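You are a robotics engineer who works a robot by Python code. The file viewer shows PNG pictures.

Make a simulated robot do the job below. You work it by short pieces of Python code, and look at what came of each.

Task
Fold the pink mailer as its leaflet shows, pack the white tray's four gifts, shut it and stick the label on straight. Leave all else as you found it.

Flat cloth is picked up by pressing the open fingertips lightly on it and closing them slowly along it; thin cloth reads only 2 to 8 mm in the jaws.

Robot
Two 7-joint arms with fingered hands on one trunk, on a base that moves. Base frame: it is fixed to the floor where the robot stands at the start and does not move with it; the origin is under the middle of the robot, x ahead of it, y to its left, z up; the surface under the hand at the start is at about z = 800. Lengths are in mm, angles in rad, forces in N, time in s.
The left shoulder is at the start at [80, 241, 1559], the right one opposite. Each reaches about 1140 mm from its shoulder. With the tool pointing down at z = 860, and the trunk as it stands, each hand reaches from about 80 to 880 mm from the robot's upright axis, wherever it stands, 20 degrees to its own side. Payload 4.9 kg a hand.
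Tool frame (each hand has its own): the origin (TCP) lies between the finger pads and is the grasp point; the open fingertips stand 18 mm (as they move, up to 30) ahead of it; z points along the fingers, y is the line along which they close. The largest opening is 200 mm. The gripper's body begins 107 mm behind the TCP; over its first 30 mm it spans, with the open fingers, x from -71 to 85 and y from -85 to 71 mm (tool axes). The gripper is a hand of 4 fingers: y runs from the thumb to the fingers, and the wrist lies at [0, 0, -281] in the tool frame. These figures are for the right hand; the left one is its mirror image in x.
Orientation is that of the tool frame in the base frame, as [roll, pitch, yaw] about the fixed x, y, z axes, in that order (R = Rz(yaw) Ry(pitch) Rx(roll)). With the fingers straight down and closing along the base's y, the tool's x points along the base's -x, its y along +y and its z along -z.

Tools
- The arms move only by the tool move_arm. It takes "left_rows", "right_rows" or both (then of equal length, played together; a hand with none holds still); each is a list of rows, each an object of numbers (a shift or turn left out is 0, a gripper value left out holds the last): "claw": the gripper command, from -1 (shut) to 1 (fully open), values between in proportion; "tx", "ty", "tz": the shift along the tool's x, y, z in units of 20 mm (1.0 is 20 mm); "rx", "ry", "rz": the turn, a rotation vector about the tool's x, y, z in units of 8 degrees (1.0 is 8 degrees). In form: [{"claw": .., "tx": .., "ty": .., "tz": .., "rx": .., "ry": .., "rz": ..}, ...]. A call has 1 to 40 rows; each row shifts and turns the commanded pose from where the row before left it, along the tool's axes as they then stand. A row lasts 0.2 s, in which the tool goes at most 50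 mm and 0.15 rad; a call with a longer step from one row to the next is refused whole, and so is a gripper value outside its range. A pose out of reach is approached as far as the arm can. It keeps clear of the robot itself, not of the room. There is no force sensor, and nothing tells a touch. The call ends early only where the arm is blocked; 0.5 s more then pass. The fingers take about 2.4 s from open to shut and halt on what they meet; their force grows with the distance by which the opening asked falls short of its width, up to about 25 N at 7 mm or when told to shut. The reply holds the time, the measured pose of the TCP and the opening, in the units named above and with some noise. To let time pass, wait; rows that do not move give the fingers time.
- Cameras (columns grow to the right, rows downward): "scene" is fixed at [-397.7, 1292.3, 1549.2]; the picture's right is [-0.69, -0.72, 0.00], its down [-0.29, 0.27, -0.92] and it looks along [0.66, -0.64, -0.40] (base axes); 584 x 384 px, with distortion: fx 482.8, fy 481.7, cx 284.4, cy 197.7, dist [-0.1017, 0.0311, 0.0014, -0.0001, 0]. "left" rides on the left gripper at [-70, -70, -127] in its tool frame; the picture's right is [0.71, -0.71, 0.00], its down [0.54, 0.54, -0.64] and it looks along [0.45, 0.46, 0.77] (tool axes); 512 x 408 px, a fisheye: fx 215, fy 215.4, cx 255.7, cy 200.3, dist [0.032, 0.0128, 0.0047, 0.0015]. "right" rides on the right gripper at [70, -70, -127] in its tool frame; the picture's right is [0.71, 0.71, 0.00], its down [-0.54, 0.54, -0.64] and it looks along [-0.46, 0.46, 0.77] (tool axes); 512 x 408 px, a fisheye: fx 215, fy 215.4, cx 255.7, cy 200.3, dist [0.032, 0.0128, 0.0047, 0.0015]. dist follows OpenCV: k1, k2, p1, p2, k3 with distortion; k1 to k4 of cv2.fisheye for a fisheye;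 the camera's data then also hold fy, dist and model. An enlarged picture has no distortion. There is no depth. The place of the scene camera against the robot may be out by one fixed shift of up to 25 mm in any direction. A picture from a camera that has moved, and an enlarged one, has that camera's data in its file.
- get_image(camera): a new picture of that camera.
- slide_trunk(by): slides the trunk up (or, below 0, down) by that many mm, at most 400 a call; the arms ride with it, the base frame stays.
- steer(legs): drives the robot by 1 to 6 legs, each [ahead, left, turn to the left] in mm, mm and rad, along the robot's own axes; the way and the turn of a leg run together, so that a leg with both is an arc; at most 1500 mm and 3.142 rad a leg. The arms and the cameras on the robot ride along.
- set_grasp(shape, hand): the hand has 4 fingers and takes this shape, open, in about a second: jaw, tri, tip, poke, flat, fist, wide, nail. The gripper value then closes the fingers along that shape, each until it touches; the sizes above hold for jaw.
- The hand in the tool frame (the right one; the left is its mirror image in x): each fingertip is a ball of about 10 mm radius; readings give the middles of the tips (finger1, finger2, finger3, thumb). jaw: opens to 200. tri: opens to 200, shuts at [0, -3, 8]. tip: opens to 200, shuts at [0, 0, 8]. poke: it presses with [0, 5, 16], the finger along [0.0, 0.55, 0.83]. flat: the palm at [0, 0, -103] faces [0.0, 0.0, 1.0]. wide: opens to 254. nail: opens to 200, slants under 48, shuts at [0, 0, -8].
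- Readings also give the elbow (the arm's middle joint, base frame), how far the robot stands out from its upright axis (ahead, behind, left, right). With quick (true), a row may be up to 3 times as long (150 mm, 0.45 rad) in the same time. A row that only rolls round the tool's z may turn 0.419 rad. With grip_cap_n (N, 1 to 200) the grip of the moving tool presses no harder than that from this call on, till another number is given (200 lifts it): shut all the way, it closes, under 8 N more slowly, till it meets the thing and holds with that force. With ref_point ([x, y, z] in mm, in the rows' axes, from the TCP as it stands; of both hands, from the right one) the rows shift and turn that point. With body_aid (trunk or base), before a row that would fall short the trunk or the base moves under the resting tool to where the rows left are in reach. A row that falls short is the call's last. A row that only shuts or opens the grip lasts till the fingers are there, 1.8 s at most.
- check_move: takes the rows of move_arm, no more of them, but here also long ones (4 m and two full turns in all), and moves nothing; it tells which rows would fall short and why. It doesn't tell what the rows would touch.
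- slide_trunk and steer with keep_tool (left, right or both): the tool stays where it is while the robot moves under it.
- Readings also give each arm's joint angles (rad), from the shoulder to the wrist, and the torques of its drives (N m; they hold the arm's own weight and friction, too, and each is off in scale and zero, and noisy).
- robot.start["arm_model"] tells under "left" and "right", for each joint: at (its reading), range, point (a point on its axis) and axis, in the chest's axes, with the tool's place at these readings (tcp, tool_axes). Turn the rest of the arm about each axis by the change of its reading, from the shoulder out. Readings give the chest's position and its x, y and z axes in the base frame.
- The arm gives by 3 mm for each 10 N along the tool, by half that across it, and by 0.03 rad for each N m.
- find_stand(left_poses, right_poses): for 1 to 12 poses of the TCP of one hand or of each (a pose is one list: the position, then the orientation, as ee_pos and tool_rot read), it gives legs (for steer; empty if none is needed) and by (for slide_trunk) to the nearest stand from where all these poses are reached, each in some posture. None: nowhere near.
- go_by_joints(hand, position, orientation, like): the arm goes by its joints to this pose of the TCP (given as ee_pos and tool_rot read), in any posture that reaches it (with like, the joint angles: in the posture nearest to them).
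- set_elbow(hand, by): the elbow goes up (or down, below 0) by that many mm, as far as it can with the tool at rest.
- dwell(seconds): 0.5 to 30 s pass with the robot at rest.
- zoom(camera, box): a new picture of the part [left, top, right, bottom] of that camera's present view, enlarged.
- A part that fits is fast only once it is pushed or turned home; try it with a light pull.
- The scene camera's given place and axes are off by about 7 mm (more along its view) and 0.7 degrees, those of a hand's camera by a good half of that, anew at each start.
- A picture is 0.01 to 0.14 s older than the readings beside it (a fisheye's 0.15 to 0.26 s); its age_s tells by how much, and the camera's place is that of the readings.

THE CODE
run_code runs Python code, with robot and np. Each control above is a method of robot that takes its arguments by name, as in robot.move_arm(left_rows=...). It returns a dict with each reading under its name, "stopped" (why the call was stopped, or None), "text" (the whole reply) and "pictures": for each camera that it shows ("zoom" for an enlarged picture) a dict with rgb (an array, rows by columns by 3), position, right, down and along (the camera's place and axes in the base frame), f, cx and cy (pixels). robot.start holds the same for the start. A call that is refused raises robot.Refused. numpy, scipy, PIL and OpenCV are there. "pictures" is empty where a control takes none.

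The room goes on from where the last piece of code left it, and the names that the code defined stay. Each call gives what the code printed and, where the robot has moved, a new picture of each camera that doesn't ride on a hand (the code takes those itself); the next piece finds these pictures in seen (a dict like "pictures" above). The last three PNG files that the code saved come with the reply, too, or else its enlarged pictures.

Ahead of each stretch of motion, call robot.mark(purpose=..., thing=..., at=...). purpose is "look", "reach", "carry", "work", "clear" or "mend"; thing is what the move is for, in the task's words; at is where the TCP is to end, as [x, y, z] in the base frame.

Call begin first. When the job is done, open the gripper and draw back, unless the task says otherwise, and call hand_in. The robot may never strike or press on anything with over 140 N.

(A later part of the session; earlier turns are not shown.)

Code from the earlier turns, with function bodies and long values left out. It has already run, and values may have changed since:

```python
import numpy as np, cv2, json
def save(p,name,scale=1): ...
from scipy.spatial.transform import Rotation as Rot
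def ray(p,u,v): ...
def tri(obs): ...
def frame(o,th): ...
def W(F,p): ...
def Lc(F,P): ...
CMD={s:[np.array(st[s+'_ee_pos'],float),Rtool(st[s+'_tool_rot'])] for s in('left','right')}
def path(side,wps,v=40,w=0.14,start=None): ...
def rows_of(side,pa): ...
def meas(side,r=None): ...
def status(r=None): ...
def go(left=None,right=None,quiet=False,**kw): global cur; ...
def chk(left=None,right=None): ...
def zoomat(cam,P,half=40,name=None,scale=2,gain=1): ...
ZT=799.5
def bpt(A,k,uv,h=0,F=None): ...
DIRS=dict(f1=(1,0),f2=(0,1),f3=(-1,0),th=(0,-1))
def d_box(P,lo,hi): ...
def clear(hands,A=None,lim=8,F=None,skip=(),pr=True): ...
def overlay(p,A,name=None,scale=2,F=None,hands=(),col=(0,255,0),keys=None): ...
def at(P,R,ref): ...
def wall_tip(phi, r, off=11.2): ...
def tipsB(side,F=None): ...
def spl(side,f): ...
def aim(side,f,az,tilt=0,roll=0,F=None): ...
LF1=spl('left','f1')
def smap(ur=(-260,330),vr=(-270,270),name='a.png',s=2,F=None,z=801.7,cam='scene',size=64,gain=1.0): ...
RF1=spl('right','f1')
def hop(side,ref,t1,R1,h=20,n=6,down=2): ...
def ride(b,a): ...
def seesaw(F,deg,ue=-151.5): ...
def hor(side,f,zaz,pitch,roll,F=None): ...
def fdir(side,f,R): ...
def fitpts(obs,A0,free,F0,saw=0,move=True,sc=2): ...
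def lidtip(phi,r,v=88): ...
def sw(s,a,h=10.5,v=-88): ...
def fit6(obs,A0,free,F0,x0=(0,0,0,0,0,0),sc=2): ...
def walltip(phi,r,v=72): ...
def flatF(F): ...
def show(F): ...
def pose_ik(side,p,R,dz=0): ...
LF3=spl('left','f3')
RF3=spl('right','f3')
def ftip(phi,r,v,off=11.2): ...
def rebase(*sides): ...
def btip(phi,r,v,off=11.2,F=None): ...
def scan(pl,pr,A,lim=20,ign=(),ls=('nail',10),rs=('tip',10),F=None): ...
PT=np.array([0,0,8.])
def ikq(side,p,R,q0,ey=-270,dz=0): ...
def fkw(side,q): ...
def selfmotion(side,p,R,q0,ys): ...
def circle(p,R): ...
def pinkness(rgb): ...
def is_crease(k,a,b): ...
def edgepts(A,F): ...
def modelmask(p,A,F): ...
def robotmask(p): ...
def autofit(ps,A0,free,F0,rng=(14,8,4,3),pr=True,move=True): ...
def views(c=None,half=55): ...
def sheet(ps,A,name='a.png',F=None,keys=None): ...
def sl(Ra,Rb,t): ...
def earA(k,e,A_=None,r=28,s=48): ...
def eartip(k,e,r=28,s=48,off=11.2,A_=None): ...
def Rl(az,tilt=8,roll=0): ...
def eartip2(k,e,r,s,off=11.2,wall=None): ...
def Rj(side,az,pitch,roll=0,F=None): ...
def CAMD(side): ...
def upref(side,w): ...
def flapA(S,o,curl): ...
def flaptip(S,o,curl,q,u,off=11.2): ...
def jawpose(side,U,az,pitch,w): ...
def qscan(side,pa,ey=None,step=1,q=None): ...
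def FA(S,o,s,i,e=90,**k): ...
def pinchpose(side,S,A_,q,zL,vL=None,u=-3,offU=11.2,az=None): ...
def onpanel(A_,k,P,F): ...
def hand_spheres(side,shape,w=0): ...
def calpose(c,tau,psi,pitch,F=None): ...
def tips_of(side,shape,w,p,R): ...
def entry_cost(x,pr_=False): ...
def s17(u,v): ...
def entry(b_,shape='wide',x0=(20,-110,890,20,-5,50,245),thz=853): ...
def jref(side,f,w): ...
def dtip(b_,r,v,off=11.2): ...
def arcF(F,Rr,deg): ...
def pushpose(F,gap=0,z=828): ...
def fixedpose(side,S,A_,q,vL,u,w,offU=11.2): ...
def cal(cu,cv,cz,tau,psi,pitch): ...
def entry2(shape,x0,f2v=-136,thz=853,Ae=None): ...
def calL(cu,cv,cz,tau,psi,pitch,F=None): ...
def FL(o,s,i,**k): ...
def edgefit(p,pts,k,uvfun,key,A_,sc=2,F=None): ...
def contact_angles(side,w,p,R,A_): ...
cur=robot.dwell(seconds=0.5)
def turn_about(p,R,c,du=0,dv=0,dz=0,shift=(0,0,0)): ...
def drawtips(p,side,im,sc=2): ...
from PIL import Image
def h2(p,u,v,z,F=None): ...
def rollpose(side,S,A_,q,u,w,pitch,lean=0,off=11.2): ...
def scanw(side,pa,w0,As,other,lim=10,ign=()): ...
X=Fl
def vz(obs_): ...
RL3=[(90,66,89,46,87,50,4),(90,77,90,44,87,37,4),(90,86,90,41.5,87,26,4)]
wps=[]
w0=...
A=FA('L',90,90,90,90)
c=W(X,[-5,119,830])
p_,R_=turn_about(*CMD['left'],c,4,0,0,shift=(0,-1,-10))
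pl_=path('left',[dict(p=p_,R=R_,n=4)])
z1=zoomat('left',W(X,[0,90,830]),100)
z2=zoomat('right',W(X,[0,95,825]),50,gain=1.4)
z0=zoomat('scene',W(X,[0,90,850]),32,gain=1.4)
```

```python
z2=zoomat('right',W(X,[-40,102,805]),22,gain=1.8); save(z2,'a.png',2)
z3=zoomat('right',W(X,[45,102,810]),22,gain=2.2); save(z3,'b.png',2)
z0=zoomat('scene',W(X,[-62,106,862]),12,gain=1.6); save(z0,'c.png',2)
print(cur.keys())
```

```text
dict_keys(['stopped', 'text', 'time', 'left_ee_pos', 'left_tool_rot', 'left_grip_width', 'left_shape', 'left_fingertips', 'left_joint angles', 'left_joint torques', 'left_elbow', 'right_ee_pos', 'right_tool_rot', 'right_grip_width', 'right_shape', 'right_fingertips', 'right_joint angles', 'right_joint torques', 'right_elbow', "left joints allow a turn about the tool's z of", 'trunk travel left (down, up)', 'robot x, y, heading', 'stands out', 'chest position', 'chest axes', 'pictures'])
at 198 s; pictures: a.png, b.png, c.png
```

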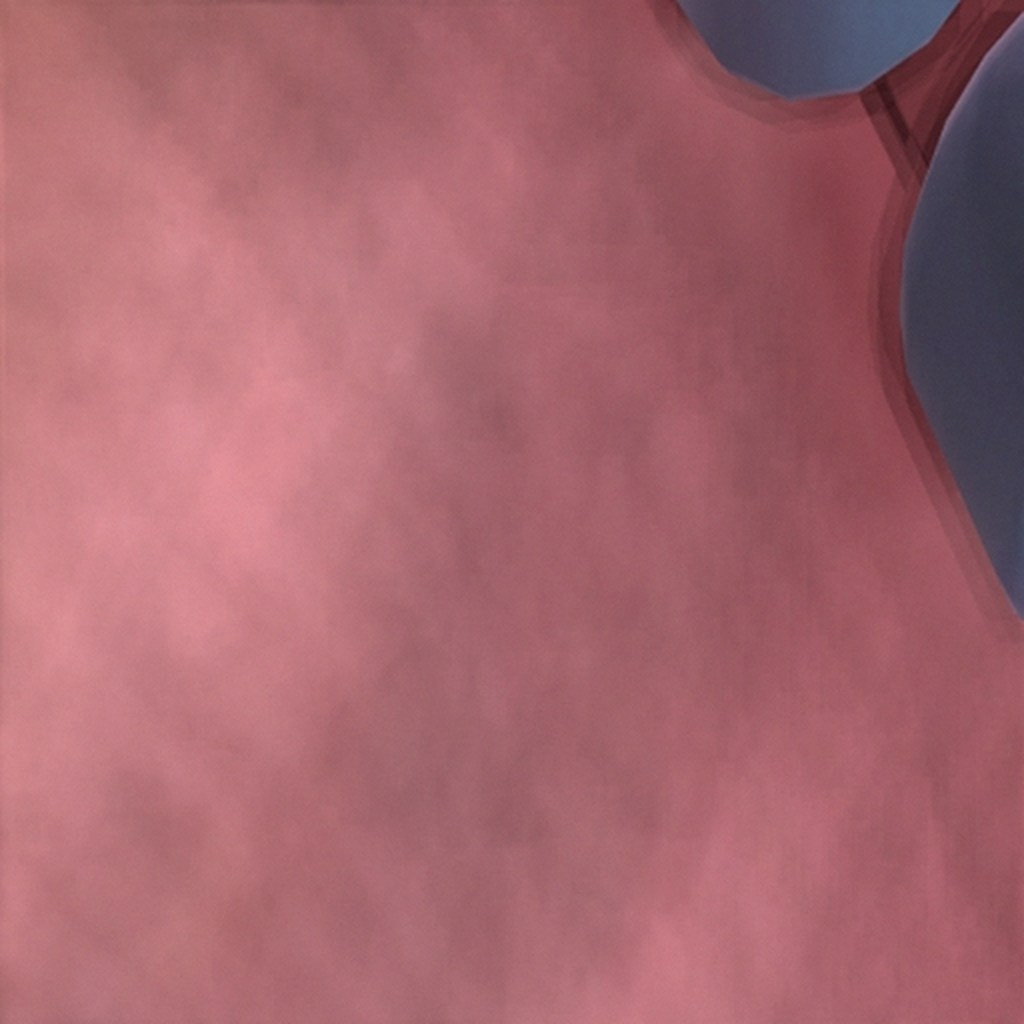

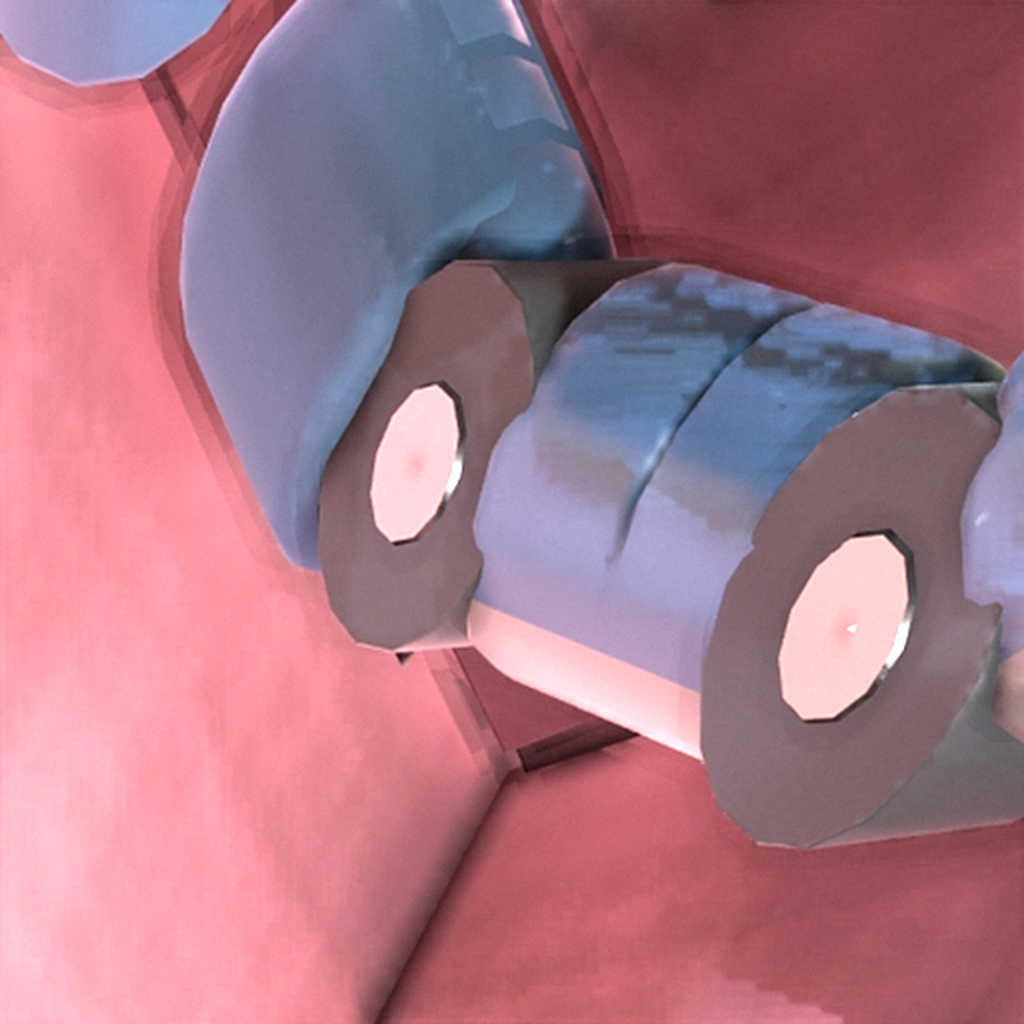

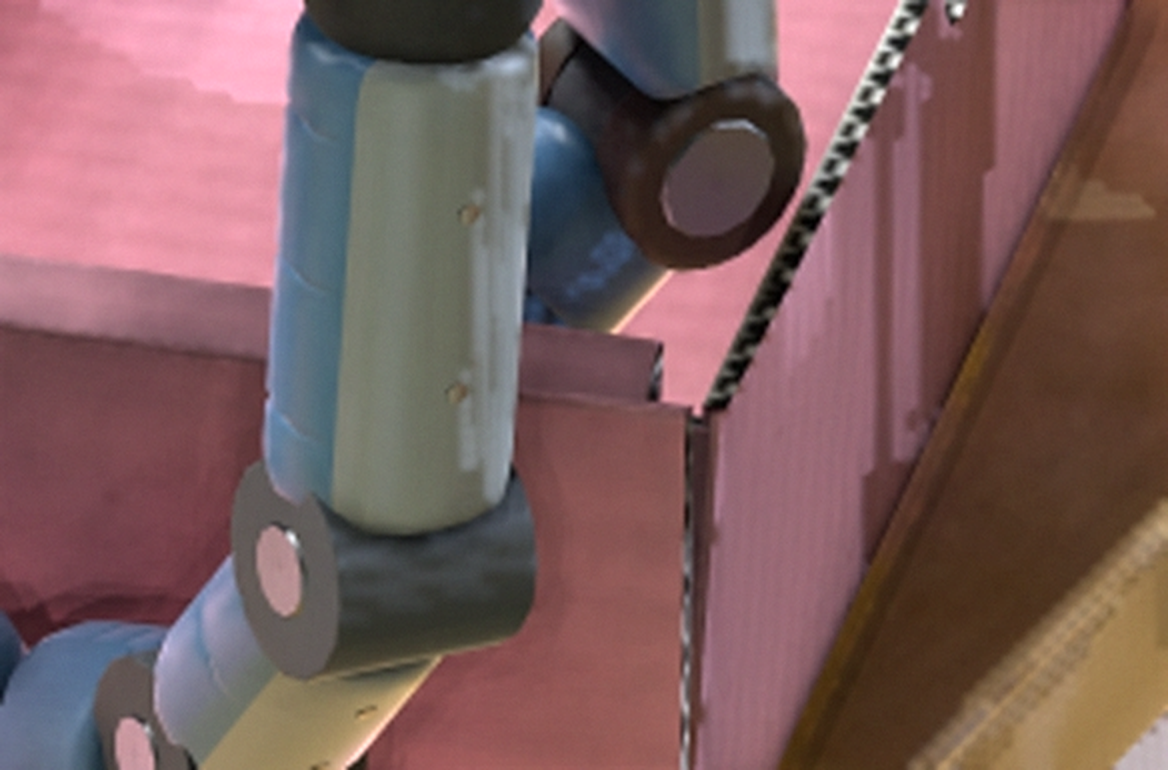

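```python
print(RF1,RF3,LF1,LF3,PT)
def Rs(side,f,az,pitch,roll=0,F=None):
    """finger f on the upper/far side; tool z pitched below the horizontal toward az"""
    F=F or X; a,p_=np.radians([az,pitch]); z=np.array([np.cos(a)*np.cos(p_),np.sin(a)*np.cos(p_),-np.sin(p_)]); up=np.array([np.cos(a)*np.sin(p_),np.sin(a)*np.sin(p_),np.cos(p_)])
    dx,dy=DIRS[f]; c=np.array([(1 if side=='right' else -1)*dx,dy,0.])
    M=np.stack([up,np.cross(z,up),z],1)@np.stack([c,np.cross([0,0,1.],c),[0,0,1.]],0)
    return F['R']@Rot.from_rotvec(up*np.radians(roll)).as_matrix()@M
def tipwp(side,f,P,az,pitch,roll=0,F=None,**k):
    R=Rs(side,f,az,pitch,roll,F); ref={'rightf1':RF1,'rightf3':RF3,'leftf1':LF1,'leftf3':LF3}[side+f]
    return dict(p=at(W(F or X,[P[0],P[1],ZT+P[2]]),R,ref),R=R,ref=np.array(ref,float),**k)
# refit the frame from what the last pictures show (left end 4 mm to the front)
X0=X
X=frame(W(X0,[-2.3,-0.5,0]),X0['th']+np.radians(0.75))
A=FA('L',90,52,128,90,f=87,b=86)
Lnow=('left','jaw',14,*meas('left'))
for az,pt in [(28,70),(20,70),(28,78),(35,70)]:
    d=tipwp('right','f1',(-54,103.5,79),az,pt)
    print(az,pt,[x for x in clear([Lnow,('right','tip',60,d['p'],d['R'])],A,lim=25,pr=False) if not x[1].startswith('l:')])
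ps=views(); sheet(ps,A,'a.png',F=X)
```

```text
[144.5   0.  -12. ] [-144.5    0.   -12. ] [-144.5    0.   -12. ] [144.5   0.  -12. ] [0. 0. 8.]
28 70 [(-0.3, 'r:f1.tip', 'iL'), (-0.3, 'r:f1.tip', 'sL'), (4.4, 'r:f1.tip', 'oL'), (6.8, 'r:f1.tip', 'eFL'), (9.6, 'r:f1.dist', 'f'), (12.4, 'th.prox', 'f1.dist')]
20 70 [(-0.3, 'r:f1.tip', 'iL'), (-0.3, 'r:f1.tip', 'sL'), (4.4, 'r:f1.tip', 'oL'), (6.8, 'r:f1.tip', 'eFL'), (9.4, 'r:f1.dist', 'f'), (12.7, 'th.prox', 'f1.tip')]
28 78 [(-0.4, 'r:f1.tip', 'iL'), (-0.4, 'r:f1.tip', 'sL'), (4.3, 'r:f1.tip', 'oL'), (6.7, 'r:f1.tip', 'eFL'), (10.5, 'r:f1.dist', 'f'), (12.4, 'th.prox', 'f1.dist')]
35 70 [(-0.3, 'r:f1.tip', 'iL'), (-0.3, 'r:f1.tip', 'sL'), (4.4, 'r:f1.tip', 'oL'), (6.8, 'r:f1.tip', 'eFL'), (9.8, 'r:f1.dist', 'f'), (11.6, 'th.prox', 'f1.dist')]
at 198 s; pictures: a.png
```

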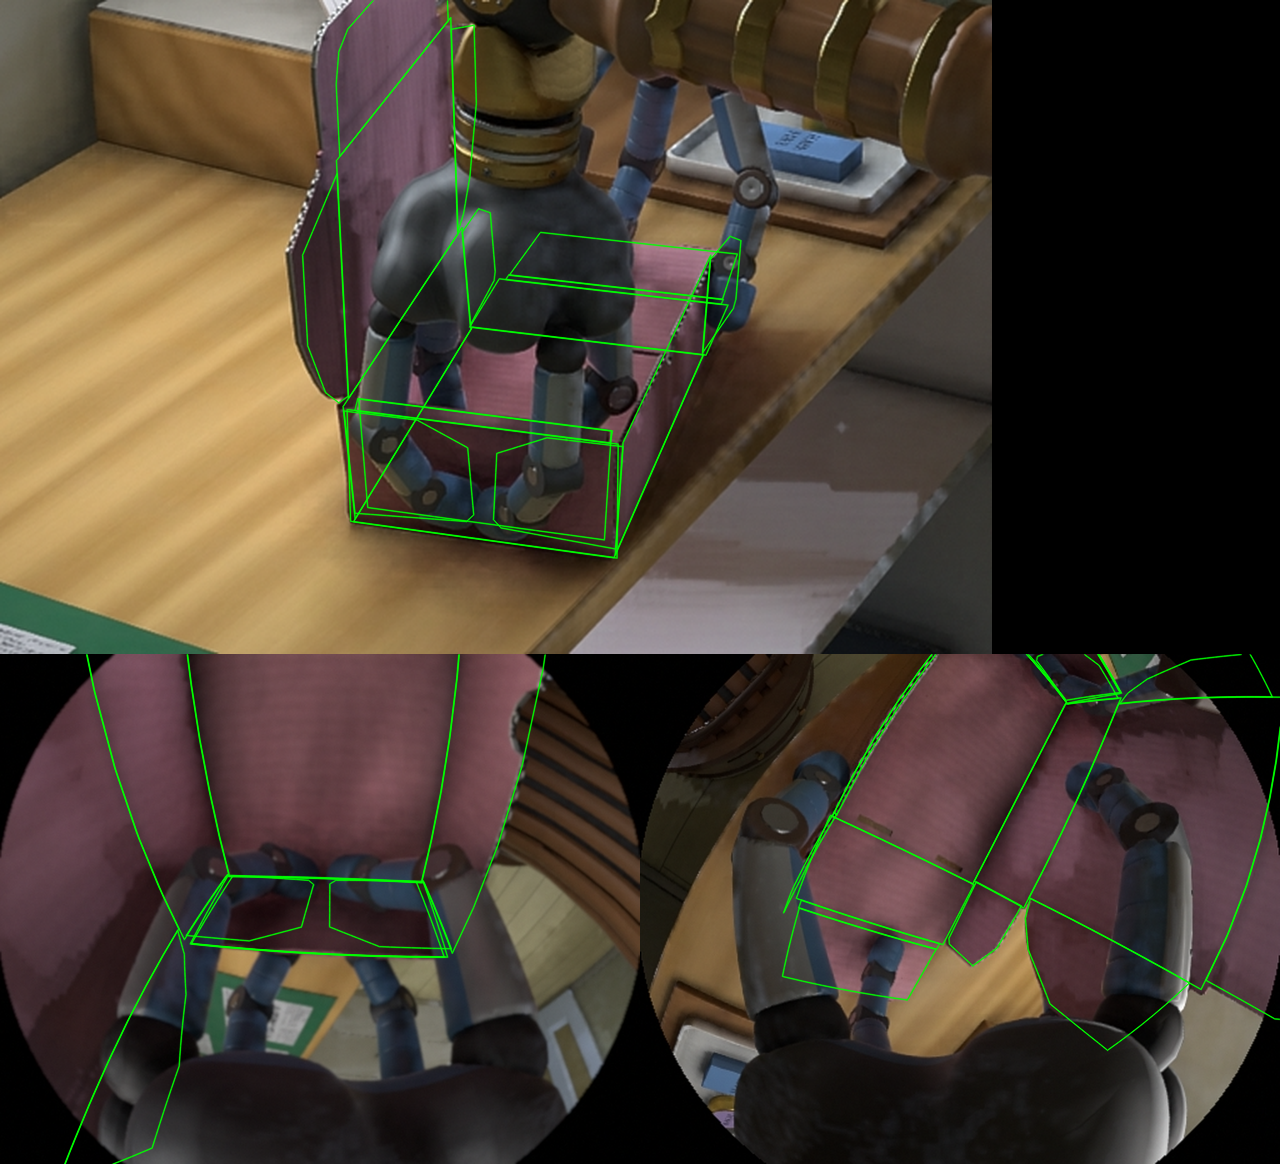

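```python
A['lid']=0
p0,R0=CMD['right']; c0=p0+R0@PT
def shifted(p,R,d,**k): return dict(p=p+X['R']@np.array(d,float),R=R,ref=PT,**k)
w1=shifted(p0,R0,(0,-8,24),g0=176,g=200,n=2)
p2,R2=turn_about(p0,R0,c0,0,0,-6,shift=(-5,-75,62)); w2=dict(p=p2,R=R2,ref=PT,n=2)
w3=tipwp('right','f1',(-95,0,150),42,68); w3['ref']=PT
p25,R25=turn_about(p0,R0,c0,-4,3,-18,shift=(-85,-95,80)); w25=dict(p=p25,R=R25,ref=PT,n=2,g0=200,g=170)
w3.update(g0=170,g=110,n=4)
pr_=path('right',[w1,w2,w25,w3])
scanw('right',pr_,177,A,Lnow,lim=22)
print('tip at end',[x for x in clear([Lnow,('right','tip',110,w3['p'],w3['R'])],A,lim=40,pr=False) if not x[1].startswith('l:')])
w4=tipwp('right','f1',(-88,85,100),27,72); w5=tipwp('right','f1',(-54,103.5,85),25,72)
pr2=path('right',[w4,w5],start=pr_[-1][:2])
scan([],pr_[-1:]+pr2,A,lim=25,ls=('jaw',14),rs=('tip',110))
chk(None,pr_+pr2)
```

```text
0 188 [(1.4, 'r:f3.tip', 'iR'), (1.7, 'r:f2.prox', 'dR'), (3.3, 'r:th.dist', 'f'), (3.7, 'r:f3.tip', 'table'), (6.0, 'r:th.dist', 'eFR'), (12.5, 'r:f3.tip', 'sR')]
1 200 [(4.1, 'r:f2.prox', 'dR'), (8.8, 'r:th.tip', 'f'), (10.2, 'r:f3.tip', 'iR'), (12.4, 'r:th.dist', 'eFR'), (12.5, 'r:f3.tip', 'table'), (17.8, 'f1.dist', 'cam')]
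2 200 [(17.4, 'r:th.tip', 'eFR'), (19.1, 'r:th.tip', 'f'), (39.6, 'f1.tip', 'cam')]
3 200 []
4 185 []
5 170 []
6 155 []
7 140 []
8 125 []
9 110 []
tip at end [(48.2, 'palm', 'f1.tip')]
6 rows [(-4.8, 'row0', 'l:f2.mid', 'oL'), (-1.6, 'row0', 'l:f2.mid', 'eBL'), (-1.1, 'row0', 'l:f3.mid', 'eFL'), (-0.9, 'row0', 'l:th.mid', 'iL'), (-0.9, 'row0', 'l:th.tip', 'base'), (1.4, 'row0', 'l:th.tip', 'table'), (5.7, 'row5', 'r:f1.tip', 'iL'), (5.7, 'row5', 'r:f1.tip', 'sL'), (8.7, 'row0', 'l:f2.mid', 'sL'), (10.1, 'row5', 'r:f1.tip', 'oL'), (12.0, 'row5', 'palm', 'f1'), (12.7, 'row5', 'r:f1.tip', 'eFL'), (13.7, 'row0', 'l:palm', 'dL'), (13.8, 'row4', 'th.prox', 'f1'), (13.9, 'row0', 'l:palm', 'lid'), (14.6, 'row0', 'l:th.prox', 'f'), (15.1, 'row5', 'r:f1.dist', 'f')]
every row is in reach
right fingertips at the last pose, as now bent (base frame): [[398.0, 397.0, 846.0], [431.0, 270.0, 818.0], [306.0, 257.0, 792.0], [266.0, 381.0, 819.0]]
at 198 s; pictures: scene
```

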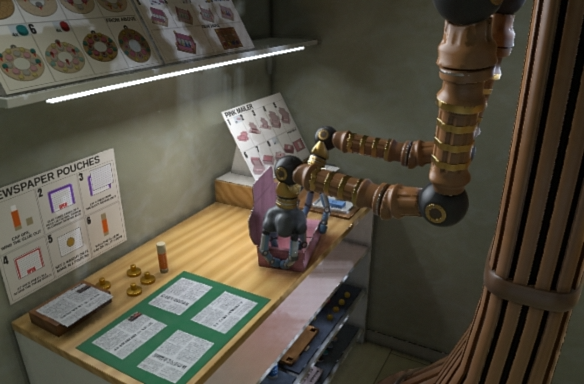

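```python
for w_ in (w25,w3):
    w_.pop('g0',None); w_.pop('g',None)
w3['n']=3
pr_=path('right',[w1,w2,w25,w3])
scanw('right',pr_[3:],200,A,Lnow,lim=25)
print('tip at end',[x for x in clear([Lnow,('right','tip',200,w3['p'],w3['R'])],A,lim=40,pr=False) if not x[1].startswith('l:')])
rows_of('right',pr_)
robot.mark(purpose='reach',thing='top of mailer left wall',at=w5['p'].tolist())
go(None,pr_)
if not cur['stopped']:
    cur=robot.set_grasp(shape='tip',hand='right'); status()
z1=zoomat('left',W(X,[0,90,830]),120); overlay(z1,A,'a.png',F=X)
z0=zoomat('scene',W(X,[-10,60,850]),45,gain=1.4); overlay(z0,A,'c.png',F=X)
```

```text
0 200 []
1 200 []
2 200 []
3 200 []
4 200 []
5 200 []
tip at end [(38.4, 'r:f2.tip', 'eFR'), (48.2, 'palm', 'f1.tip')]
Traceback (most recent call last):
  File "code186", line 10, in <module>
    go(None,pr_)
    ~~^^^^^^^^^^
  File "code14", line 55, in go
    cur=robot.move_arm(**args,**kw)
Refused: row 7 steps farther than a row can; nothing moved
at 198 s; pictures: scene
```

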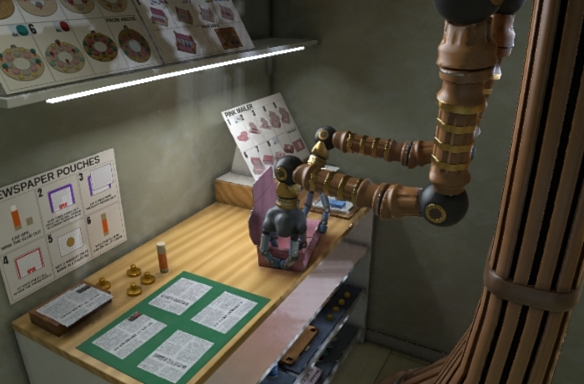

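```python
w3['n']=4
pr_=path('right',[w1,w2,w25,w3])
def steps(side,pa):
    p,R=CMD[side]; out=[]
    for a,b,g in pa:
        out.append((round(np.linalg.norm(a-p)),round(np.degrees(Rot.from_matrix(R.T@b).magnitude()),1))); p,R=a,b
    return out
print(steps('right',pr_))
robot.mark(purpose='reach',thing='top of mailer left wall',at=w5['p'].tolist())
go(None,pr_)
if not cur['stopped']:
    cur=robot.set_grasp(shape='tip',hand='right'); status()
z1=zoomat('left',W(X,[0,90,830]),120); overlay(z1,A,'a.png',F=X)
z0=zoomat('scene',W(X,[-10,60,850]),45,gain=1.4); overlay(z0,A,'c.png',F=X)
```

```text
[(13, np.float64(0.0)), (13, np.float64(0.0)), (39, np.float64(3.0)), (38, np.float64(3.0)), (42, np.float64(6.5)), (42, np.float64(6.5)), (45, np.float64(5.3)), (45, np.float64(5.3)), (45, np.float64(5.3)), (45, np.float64(5.3))]
t 200.7 stopped: None
left B [-86.2 127.8 825.2] err [ 1.8 -0.2  5.3] [ 0.2 -0.5 -0.2] w 39.1 tips [[-15.8, -1.7, 0.1], [3.2, 14.1, -0.8], [12.9, 2.4, -0.6], [0.5, -16.3, 0.9]] 
    q [1.162, -0.159, -1.262, 1.696, -0.195, -1.578, 1.103] tq [-2.57, -4.51, -0.73, 7.57, 0.54, -0.06, 0.38] elbow [-521.  159. 1116.]
right B [-220.5 -102.3  883.4] err [ 0.9  1.7 -0.8] [ 0.5 -0.2  0.4] w 199.2 tips [[109.1, -0.3, 8.3], [0.6, 109.9, 8.7], [-109.6, -0.4, 7.6], [0.4, -110.2, 7.8]] 
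    q [0.169, -0.464, -0.25, 2.131, 0.208, -1.447, 0.618] tq [1.29, 1.1, -0.69, 15.09, 0.07, 0.21, 0.17] elbow [-696. -214. 1143.]
t 201.6 stopped: None
left B [-86.3 127.7 825.2] err [ 1.7 -0.3  5.3] [ 0.2 -0.6 -0.3] w 39.1 tips [[-15.8, -1.7, 0.1], [3.2, 14.1, -0.8], [12.9, 2.4, -0.6], [0.5, -16.3, 0.9]] 
    q [1.161, -0.159, -1.26, 1.698, -0.195, -1.576, 1.101] tq [-2.07, -4.82, -0.9, 7.46, 0.56, -0.44, 0.38] elbow [-521.  160. 1116.]
right B [-220.7 -102.4  883.6] err [ 0.7  1.7 -0.6] [ 0.5 -0.2  0.4] w 200.1 tips [[144.0, -0.1, -10.9], [0.6, 109.9, 8.7], [-143.8, -0.6, -12.1], [0.4, -110.2, 7.8]] 
    q [0.171, -0.464, -0.25, 2.131, 0.209, -1.449, 0.614] tq [0.38, 1.43, -0.89, 15.54, 0.05, 0.24, 0.17] elbow [-694. -213. 1140.]
at 202 s; pictures: scene, a.png, c.png
```

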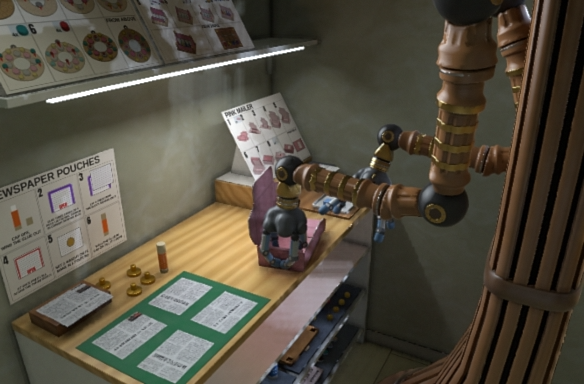

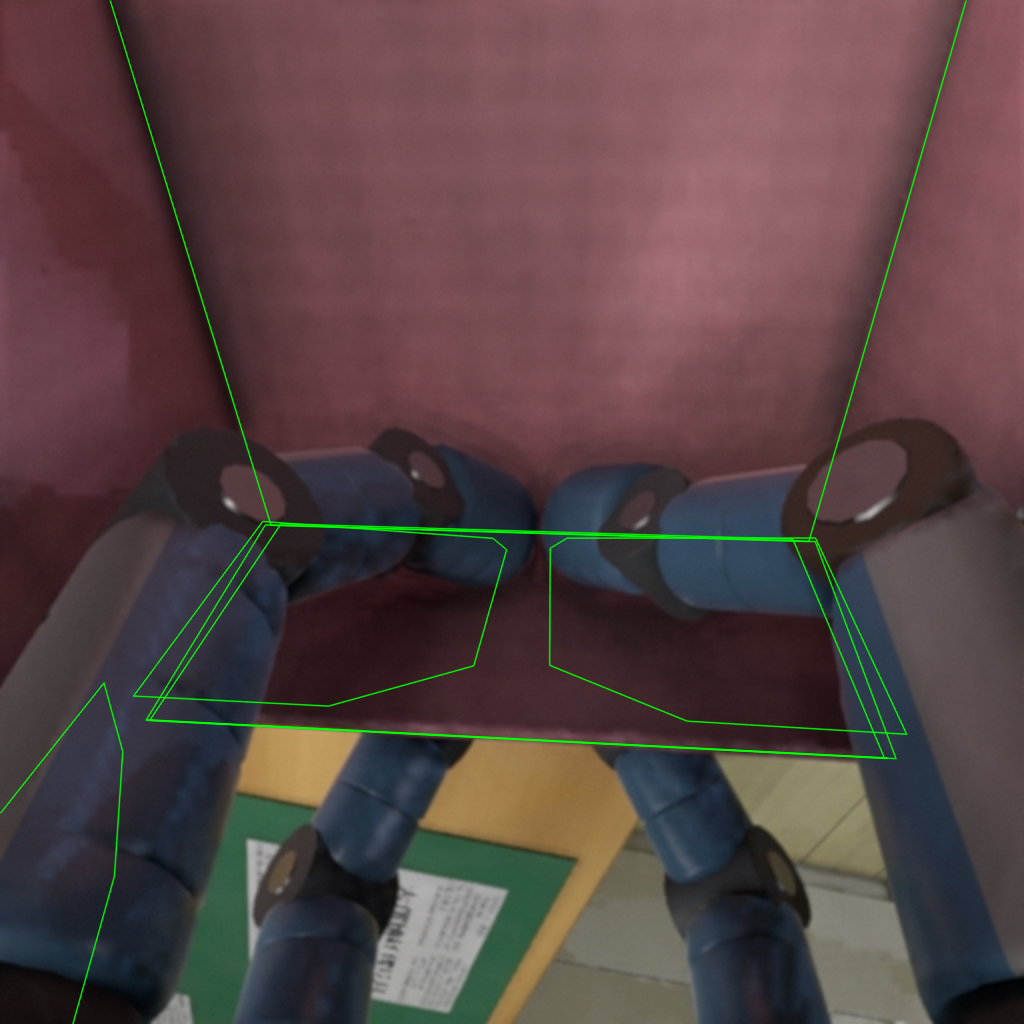

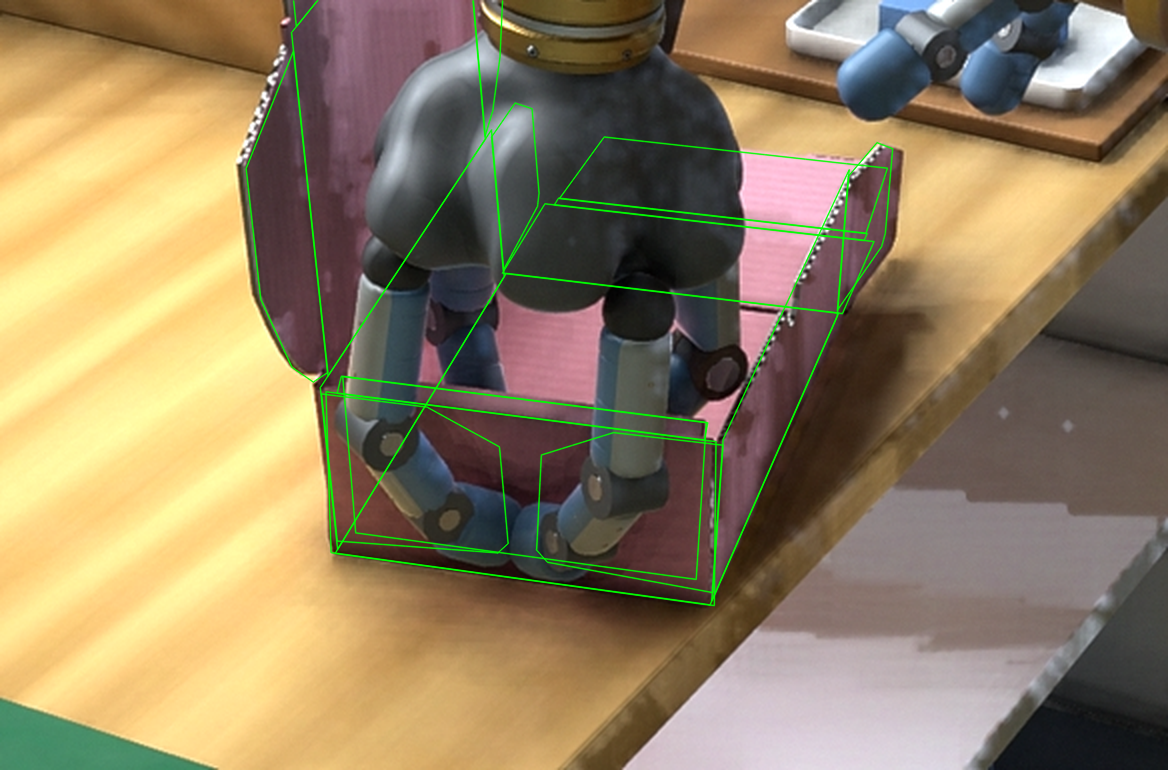

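```python
w4=tipwp('right','f1',(-90,82,102),27,72,g0=200,g=155); w5=tipwp('right','f1',(-54,102,84),25,72,g0=155,g=125,n=2)
pr_=path('right',[w4,w5]); print(steps('right',pr_))
Lnow=('left','jaw',14,*meas('left'))
w=200
for p_,R_,g in pr_:
    print([x for x in clear([Lnow,('right','tip',(g+1)*100,p_,R_)],A,lim=15,pr=False) if not x[1].startswith('l:')])
robot.mark(purpose='reach',thing='top of mailer left wall',at=w5['p'].tolist())
go(None,pr_)
print(tipsB('right',X))
z1=zoomat('left',W(X,[-50,103,870]),50,gain=1.6); im=overlay(z1,A,None,F=X); drawtips(z1,'right',im); Image.fromarray(im).save('a.png')
z0=zoomat('scene',W(X,[-58,103,868]),14,gain=1.5); im=overlay(z0,A,None,F=X); drawtips(z0,'right',im); Image.fromarray(im).save('c.png')
z2=zoomat('right',W(X,[-54,103,860]),50,gain=1.6); im=overlay(z2,A,None,F=X); drawtips(z2,'right',im); Image.fromarray(im).save('b.png')
```

```text
[(38, np.float64(5.2)), (39, np.float64(5.2)), (39, np.float64(5.2)), (23, np.float64(1.0)), (23, np.float64(1.0))]
[(26.4, 'palm', 'f1.tip')]
[(18.1, 'palm', 'f1.tip')]
[(21.0, 'palm', 'f1.tip')]
[(14.2, 'th.prox', 'f1.tip')]
[(4.8, 'r:f1.tip', 'iL'), (4.8, 'r:f1.tip', 'sL'), (9.6, 'r:f1.tip', 'oL'), (11.9, 'r:f1.tip', 'eFL'), (12.3, 'th.prox', 'f1.dist'), (14.2, 'r:f1.dist', 'f')]
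t 203.1 stopped: None
left B [-86.3 127.8 825.2] err [ 1.7 -0.2  5.3] [ 0.2 -0.6 -0.4] w 39.0 tips [[-15.8, -1.7, 0.1], [2.4, 13.9, -0.8], [12.9, 2.4, -0.6], [0.5, -16.3, 0.9]] 
    q [1.161, -0.161, -1.258, 1.696, -0.195, -1.574, 1.1] tq [-1.4, -4.05, -0.9, 6.84, 0.66, -0.48, 0.53] elbow [-520.  163. 1115.]
right B [-240.5   27.3  825.8] err [-1.5 -0.6 -1.6] [-0.  -0.2  0.4] w 136.0 tips [[145.7, 0.6, -12.9], [0.6, 73.9, 8.8], [-143.1, -0.5, -11.0], [-0.2, -77.3, 8.2]] 
    q [0.047, -0.396, -0.559, 1.913, -0.138, -1.264, 1.337] tq [-0.1, 0.98, -2.08, 15.82, -0.45, 0.57, 0.22] elbow [-674. -225. 1135.]
[[ -55.1  102.5  883.5]
 [-142.1  -20.1  817.8]
 [-302.9  -14.1  791.6]
 [-207.7  116.1  817.8]]
at 203 s; pictures: scene, a.png, c.png, b.png
```

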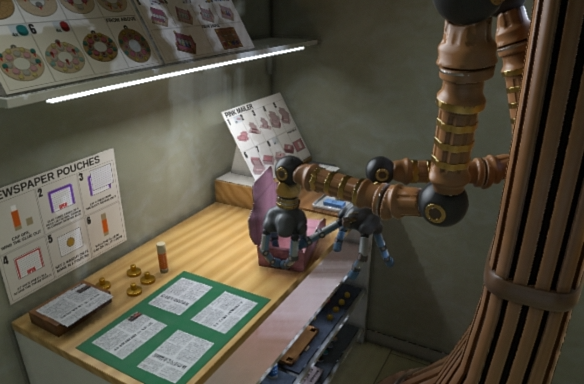

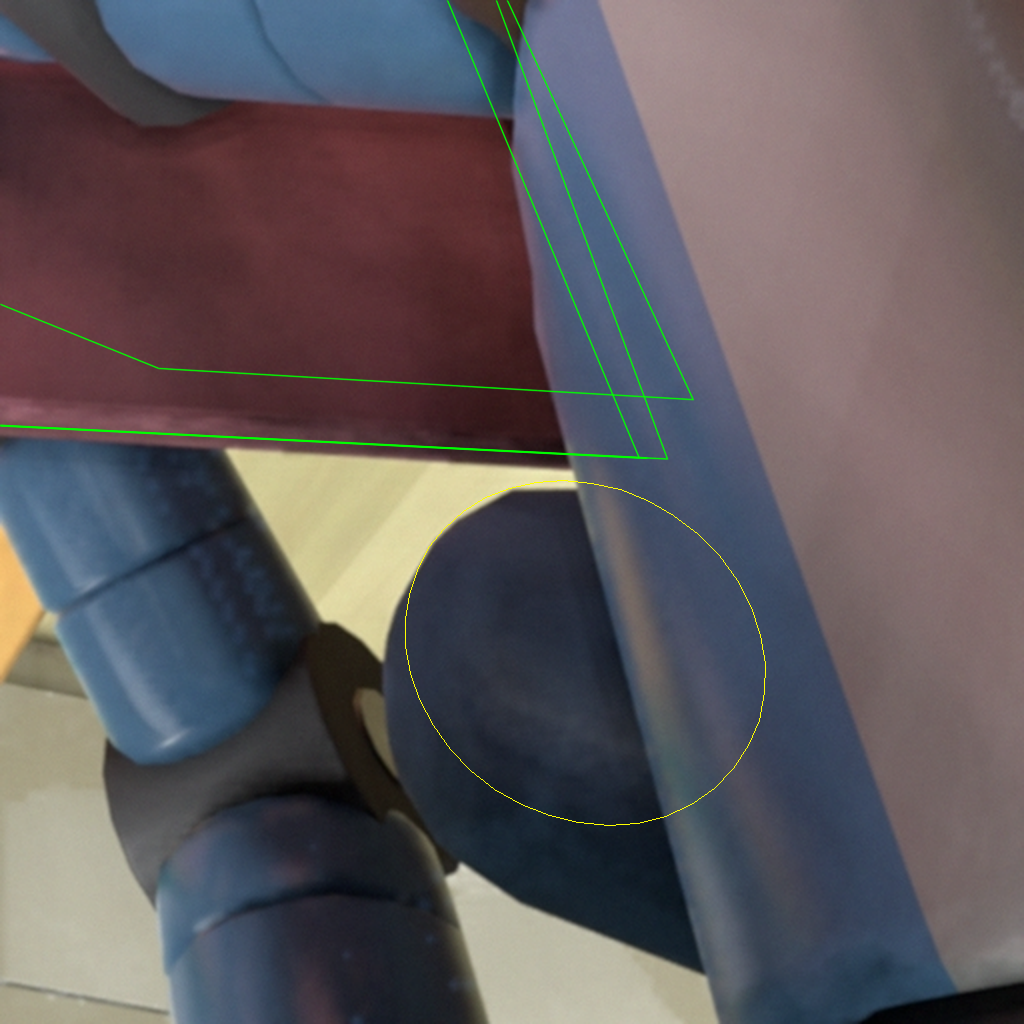

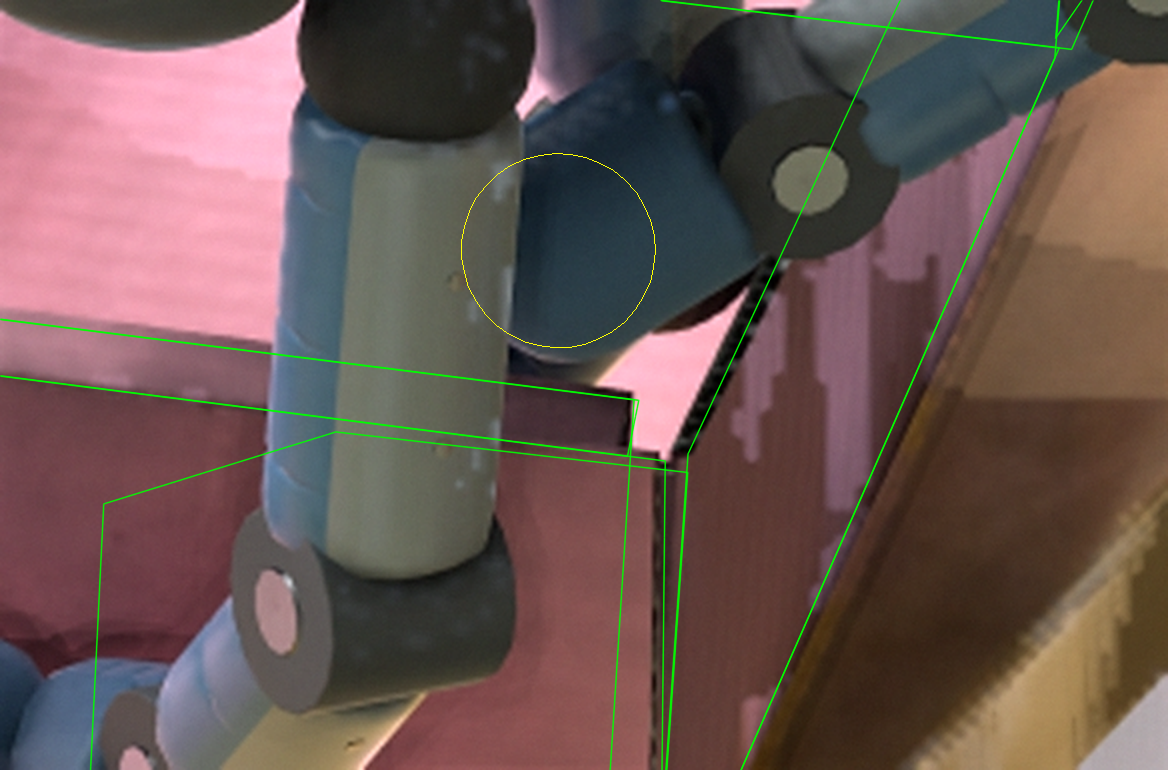

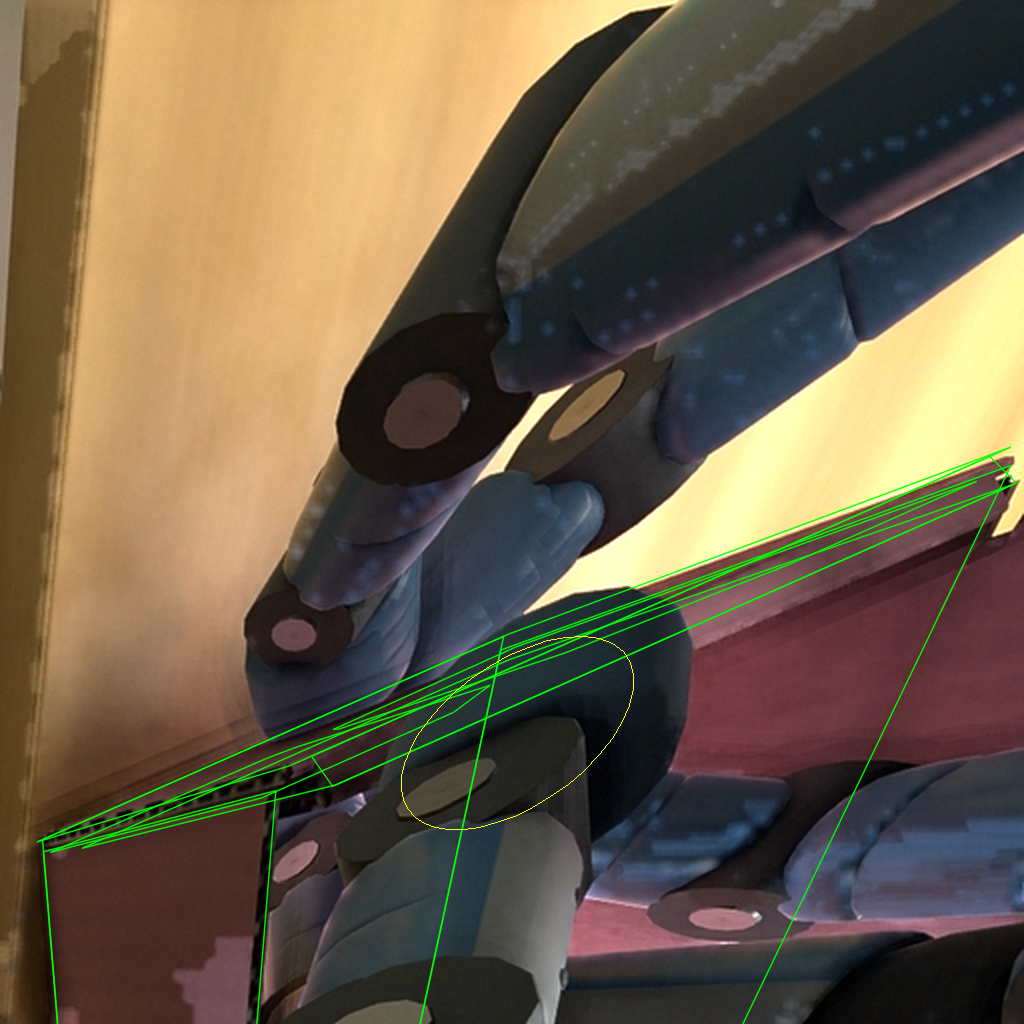

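```python
robot.mark(purpose='work',thing='mailer left tabs into slots',at=tipwp('right','f1',(-50,103,62),25,72)['p'].tolist())
go(None,path('right',[tipwp('right','f1',(-53,102,76),25,72,n=1)]),quiet=True)
pl_=path('left',[shifted(*CMD['left'],(0,0,4),n=2)])
pr_=path('right',[tipwp('right','f1',(-50,103,63),25,72,n=4)])
go(pl_,pr_,grip_cap_n=6)
print(tipsB('right',X)); print(tipsB('left',X)); print([l for l in cur['text'].split('\n') if not l.startswith(('left_','right_'))])
z1=zoomat('left',W(X,[0,90,830]),100,gain=1.4); save(z1,'a.png',2)
z0=zoomat('scene',W(X,[-58,103,868]),14,gain=1.5); im=overlay(z0,A,None,F=X); drawtips(z0,'right',im); Image.fromarray(im).save('c.png')
z2=zoomat('right',W(X,[-54,103,860]),50,gain=1.6); save(z2,'b.png',2)
```

```text
t 205.4 stopped: None
left B [-86.1 126.3 824. ] err [ 1.9 -1.7  0.1] [ 0.2 -0.6 -0.2] w 37.5 tips [[-20.9, -1.4, 5.2], [-0.4, 19.8, 4.6], [21.3, 0.2, 3.8], [0.1, -22.4, 5.8]] 
    q [1.161, -0.159, -1.264, 1.693, -0.194, -1.574, 1.107] tq [-0.89, -1.67, 0.29, 12.08, -0.54, -0.14, 0.39] elbow [-519.  160. 1115.]
right B [-235.5   28.8  809.8] err [-0.1 -1.   3.4] [ 0.8 -1.6  0.7] w 124.9 tips [[148.9, 1.0, -15.8], [0.0, 72.1, 8.5], [-141.9, 0.3, -10.0], [-0.5, -72.0, 7.4]] 
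    q [0.047, -0.394, -0.545, 1.869, -0.124, -1.192, 1.321] tq [0.95, -0.8, -0.02, 11.99, -0.89, -0.59, 0.34] elbow [-671. -222. 1132.]
[[ -49.9  103.6  875. ]
 [-137.6  -18.2  802.3]
 [-294.6  -14.4  771.2]
 [-200.9  111.2  802.2]]
[[ 11.4  86.4 819.6]
 [ 12.5 115.9 820.8]
 [-16.6 118.  819.3]
 [-18.1  87.1 816.7]]
['time: 205.4', "left joints allow a turn about the tool's z of: [4.189, -1.571]", "right joints allow a turn about the tool's z of: [0.0, -4.712]", 'trunk travel left (down, up): [-577.0, 263.0]', 'robot x, y, heading: [-3.9, 179.9, 0.282]', 'stands out: [596.0, 300.0, 344.0, 323.0]', 'chest position: [-0.3, 181.7, 1560.2]', 'chest axes: [[0.9608, 0.2771, -0.0012], [-0.2771, 0.9608, 0.0], [0.0012, 0.0004, 1.0]]']
at 205 s; pictures: scene, a.png, c.png, b.png
```

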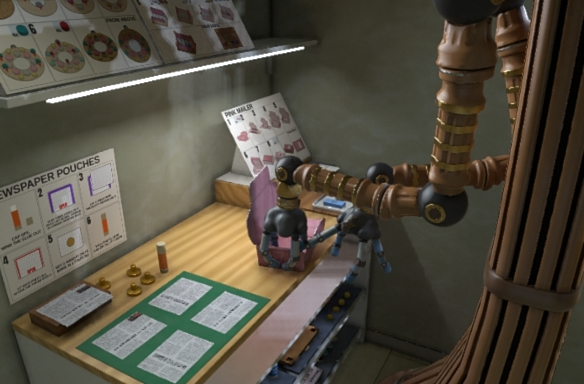

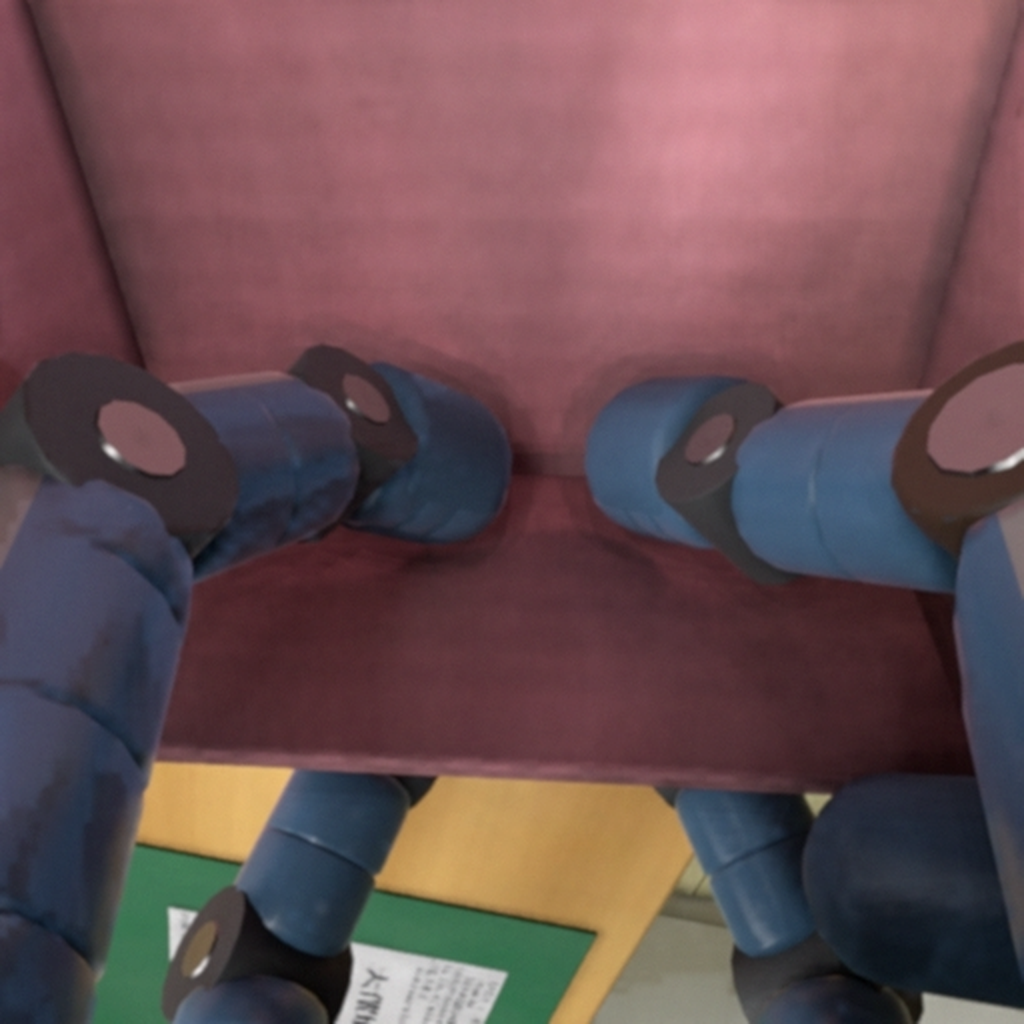

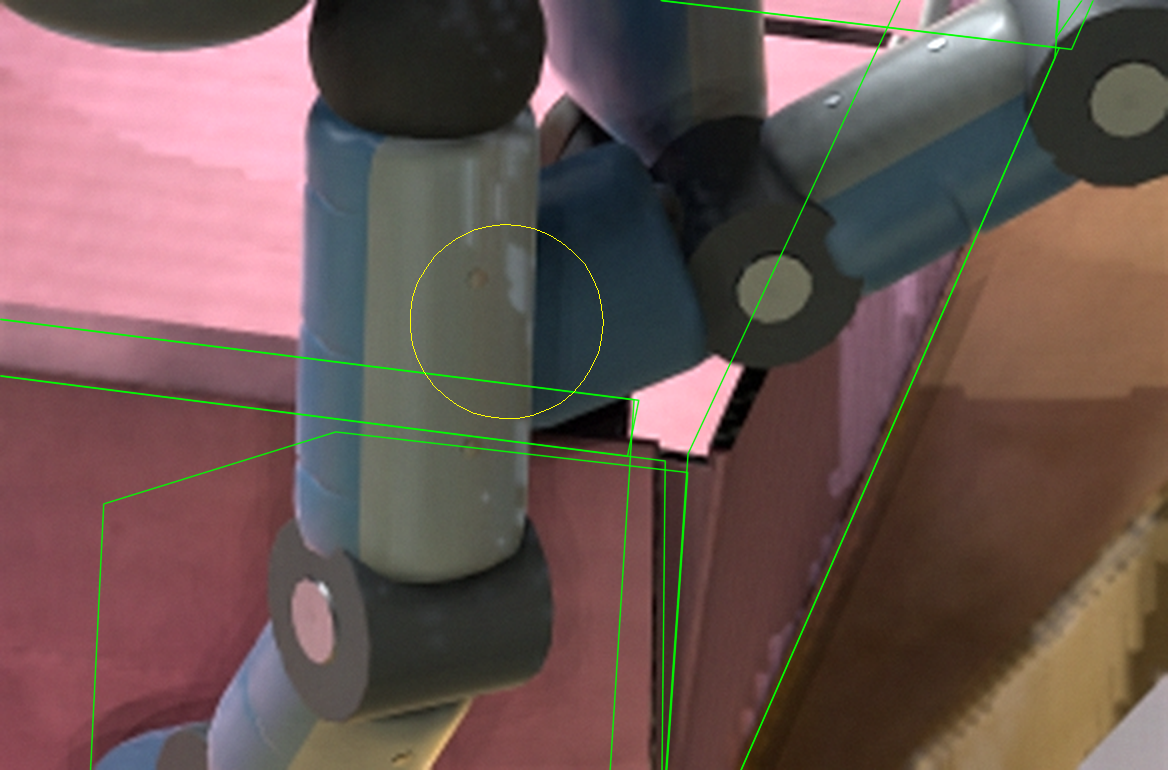

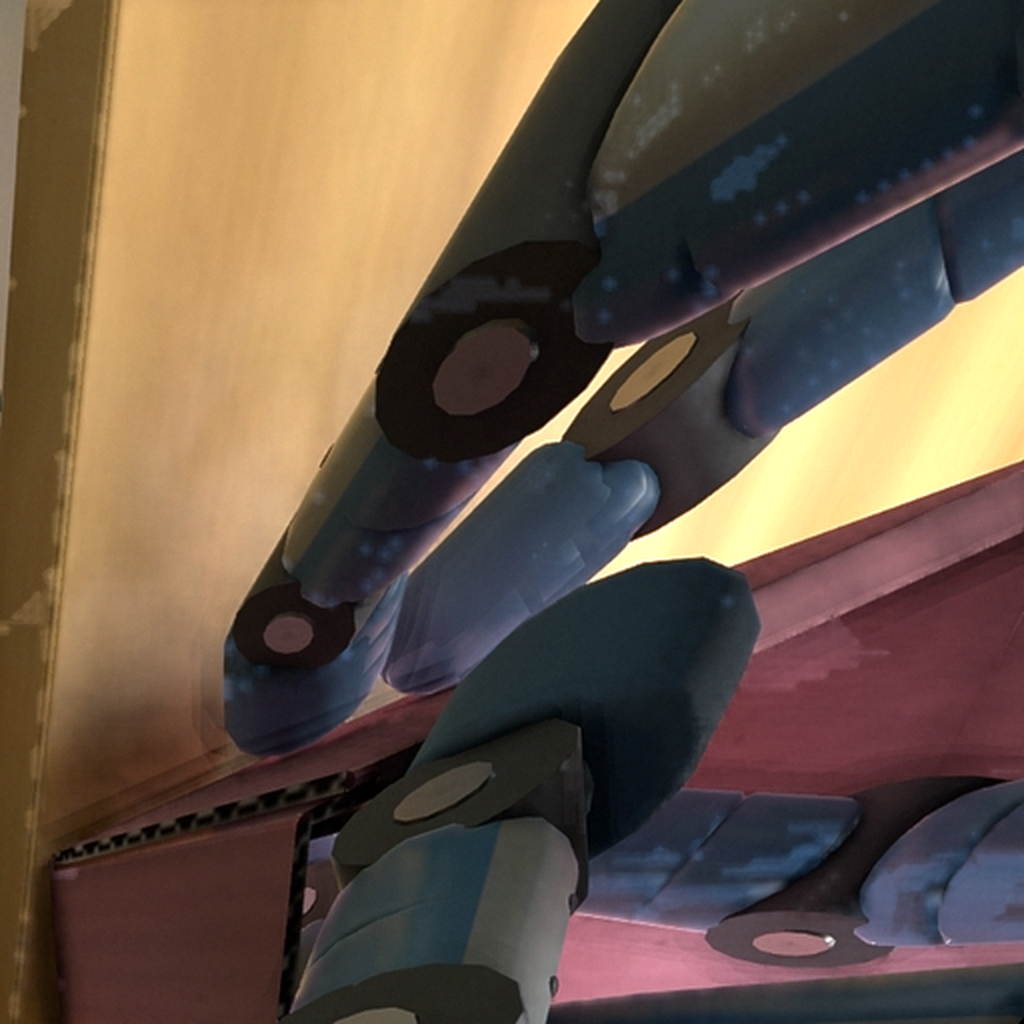

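```python
z0=zoomat('scene',W(X,[0,90,850]),32,gain=1.4); overlay(z0,A,'c.png',F=X)
z1=zoomat('left',W(X,[0,100,805]),28,gain=2.0); save(z1,'a.png',2)
z2=zoomat('right',W(X,[20,103,850]),40,gain=2); save(z2,'b.png',2)
print(Lc(X,z1['position']),Lc(X,z2['position']))
```

```text
[-12.71879941   1.68617675 944.09214155] [-186.08437737  118.76913842  951.09146369]
at 205 s; pictures: c.png, a.png, b.png
```

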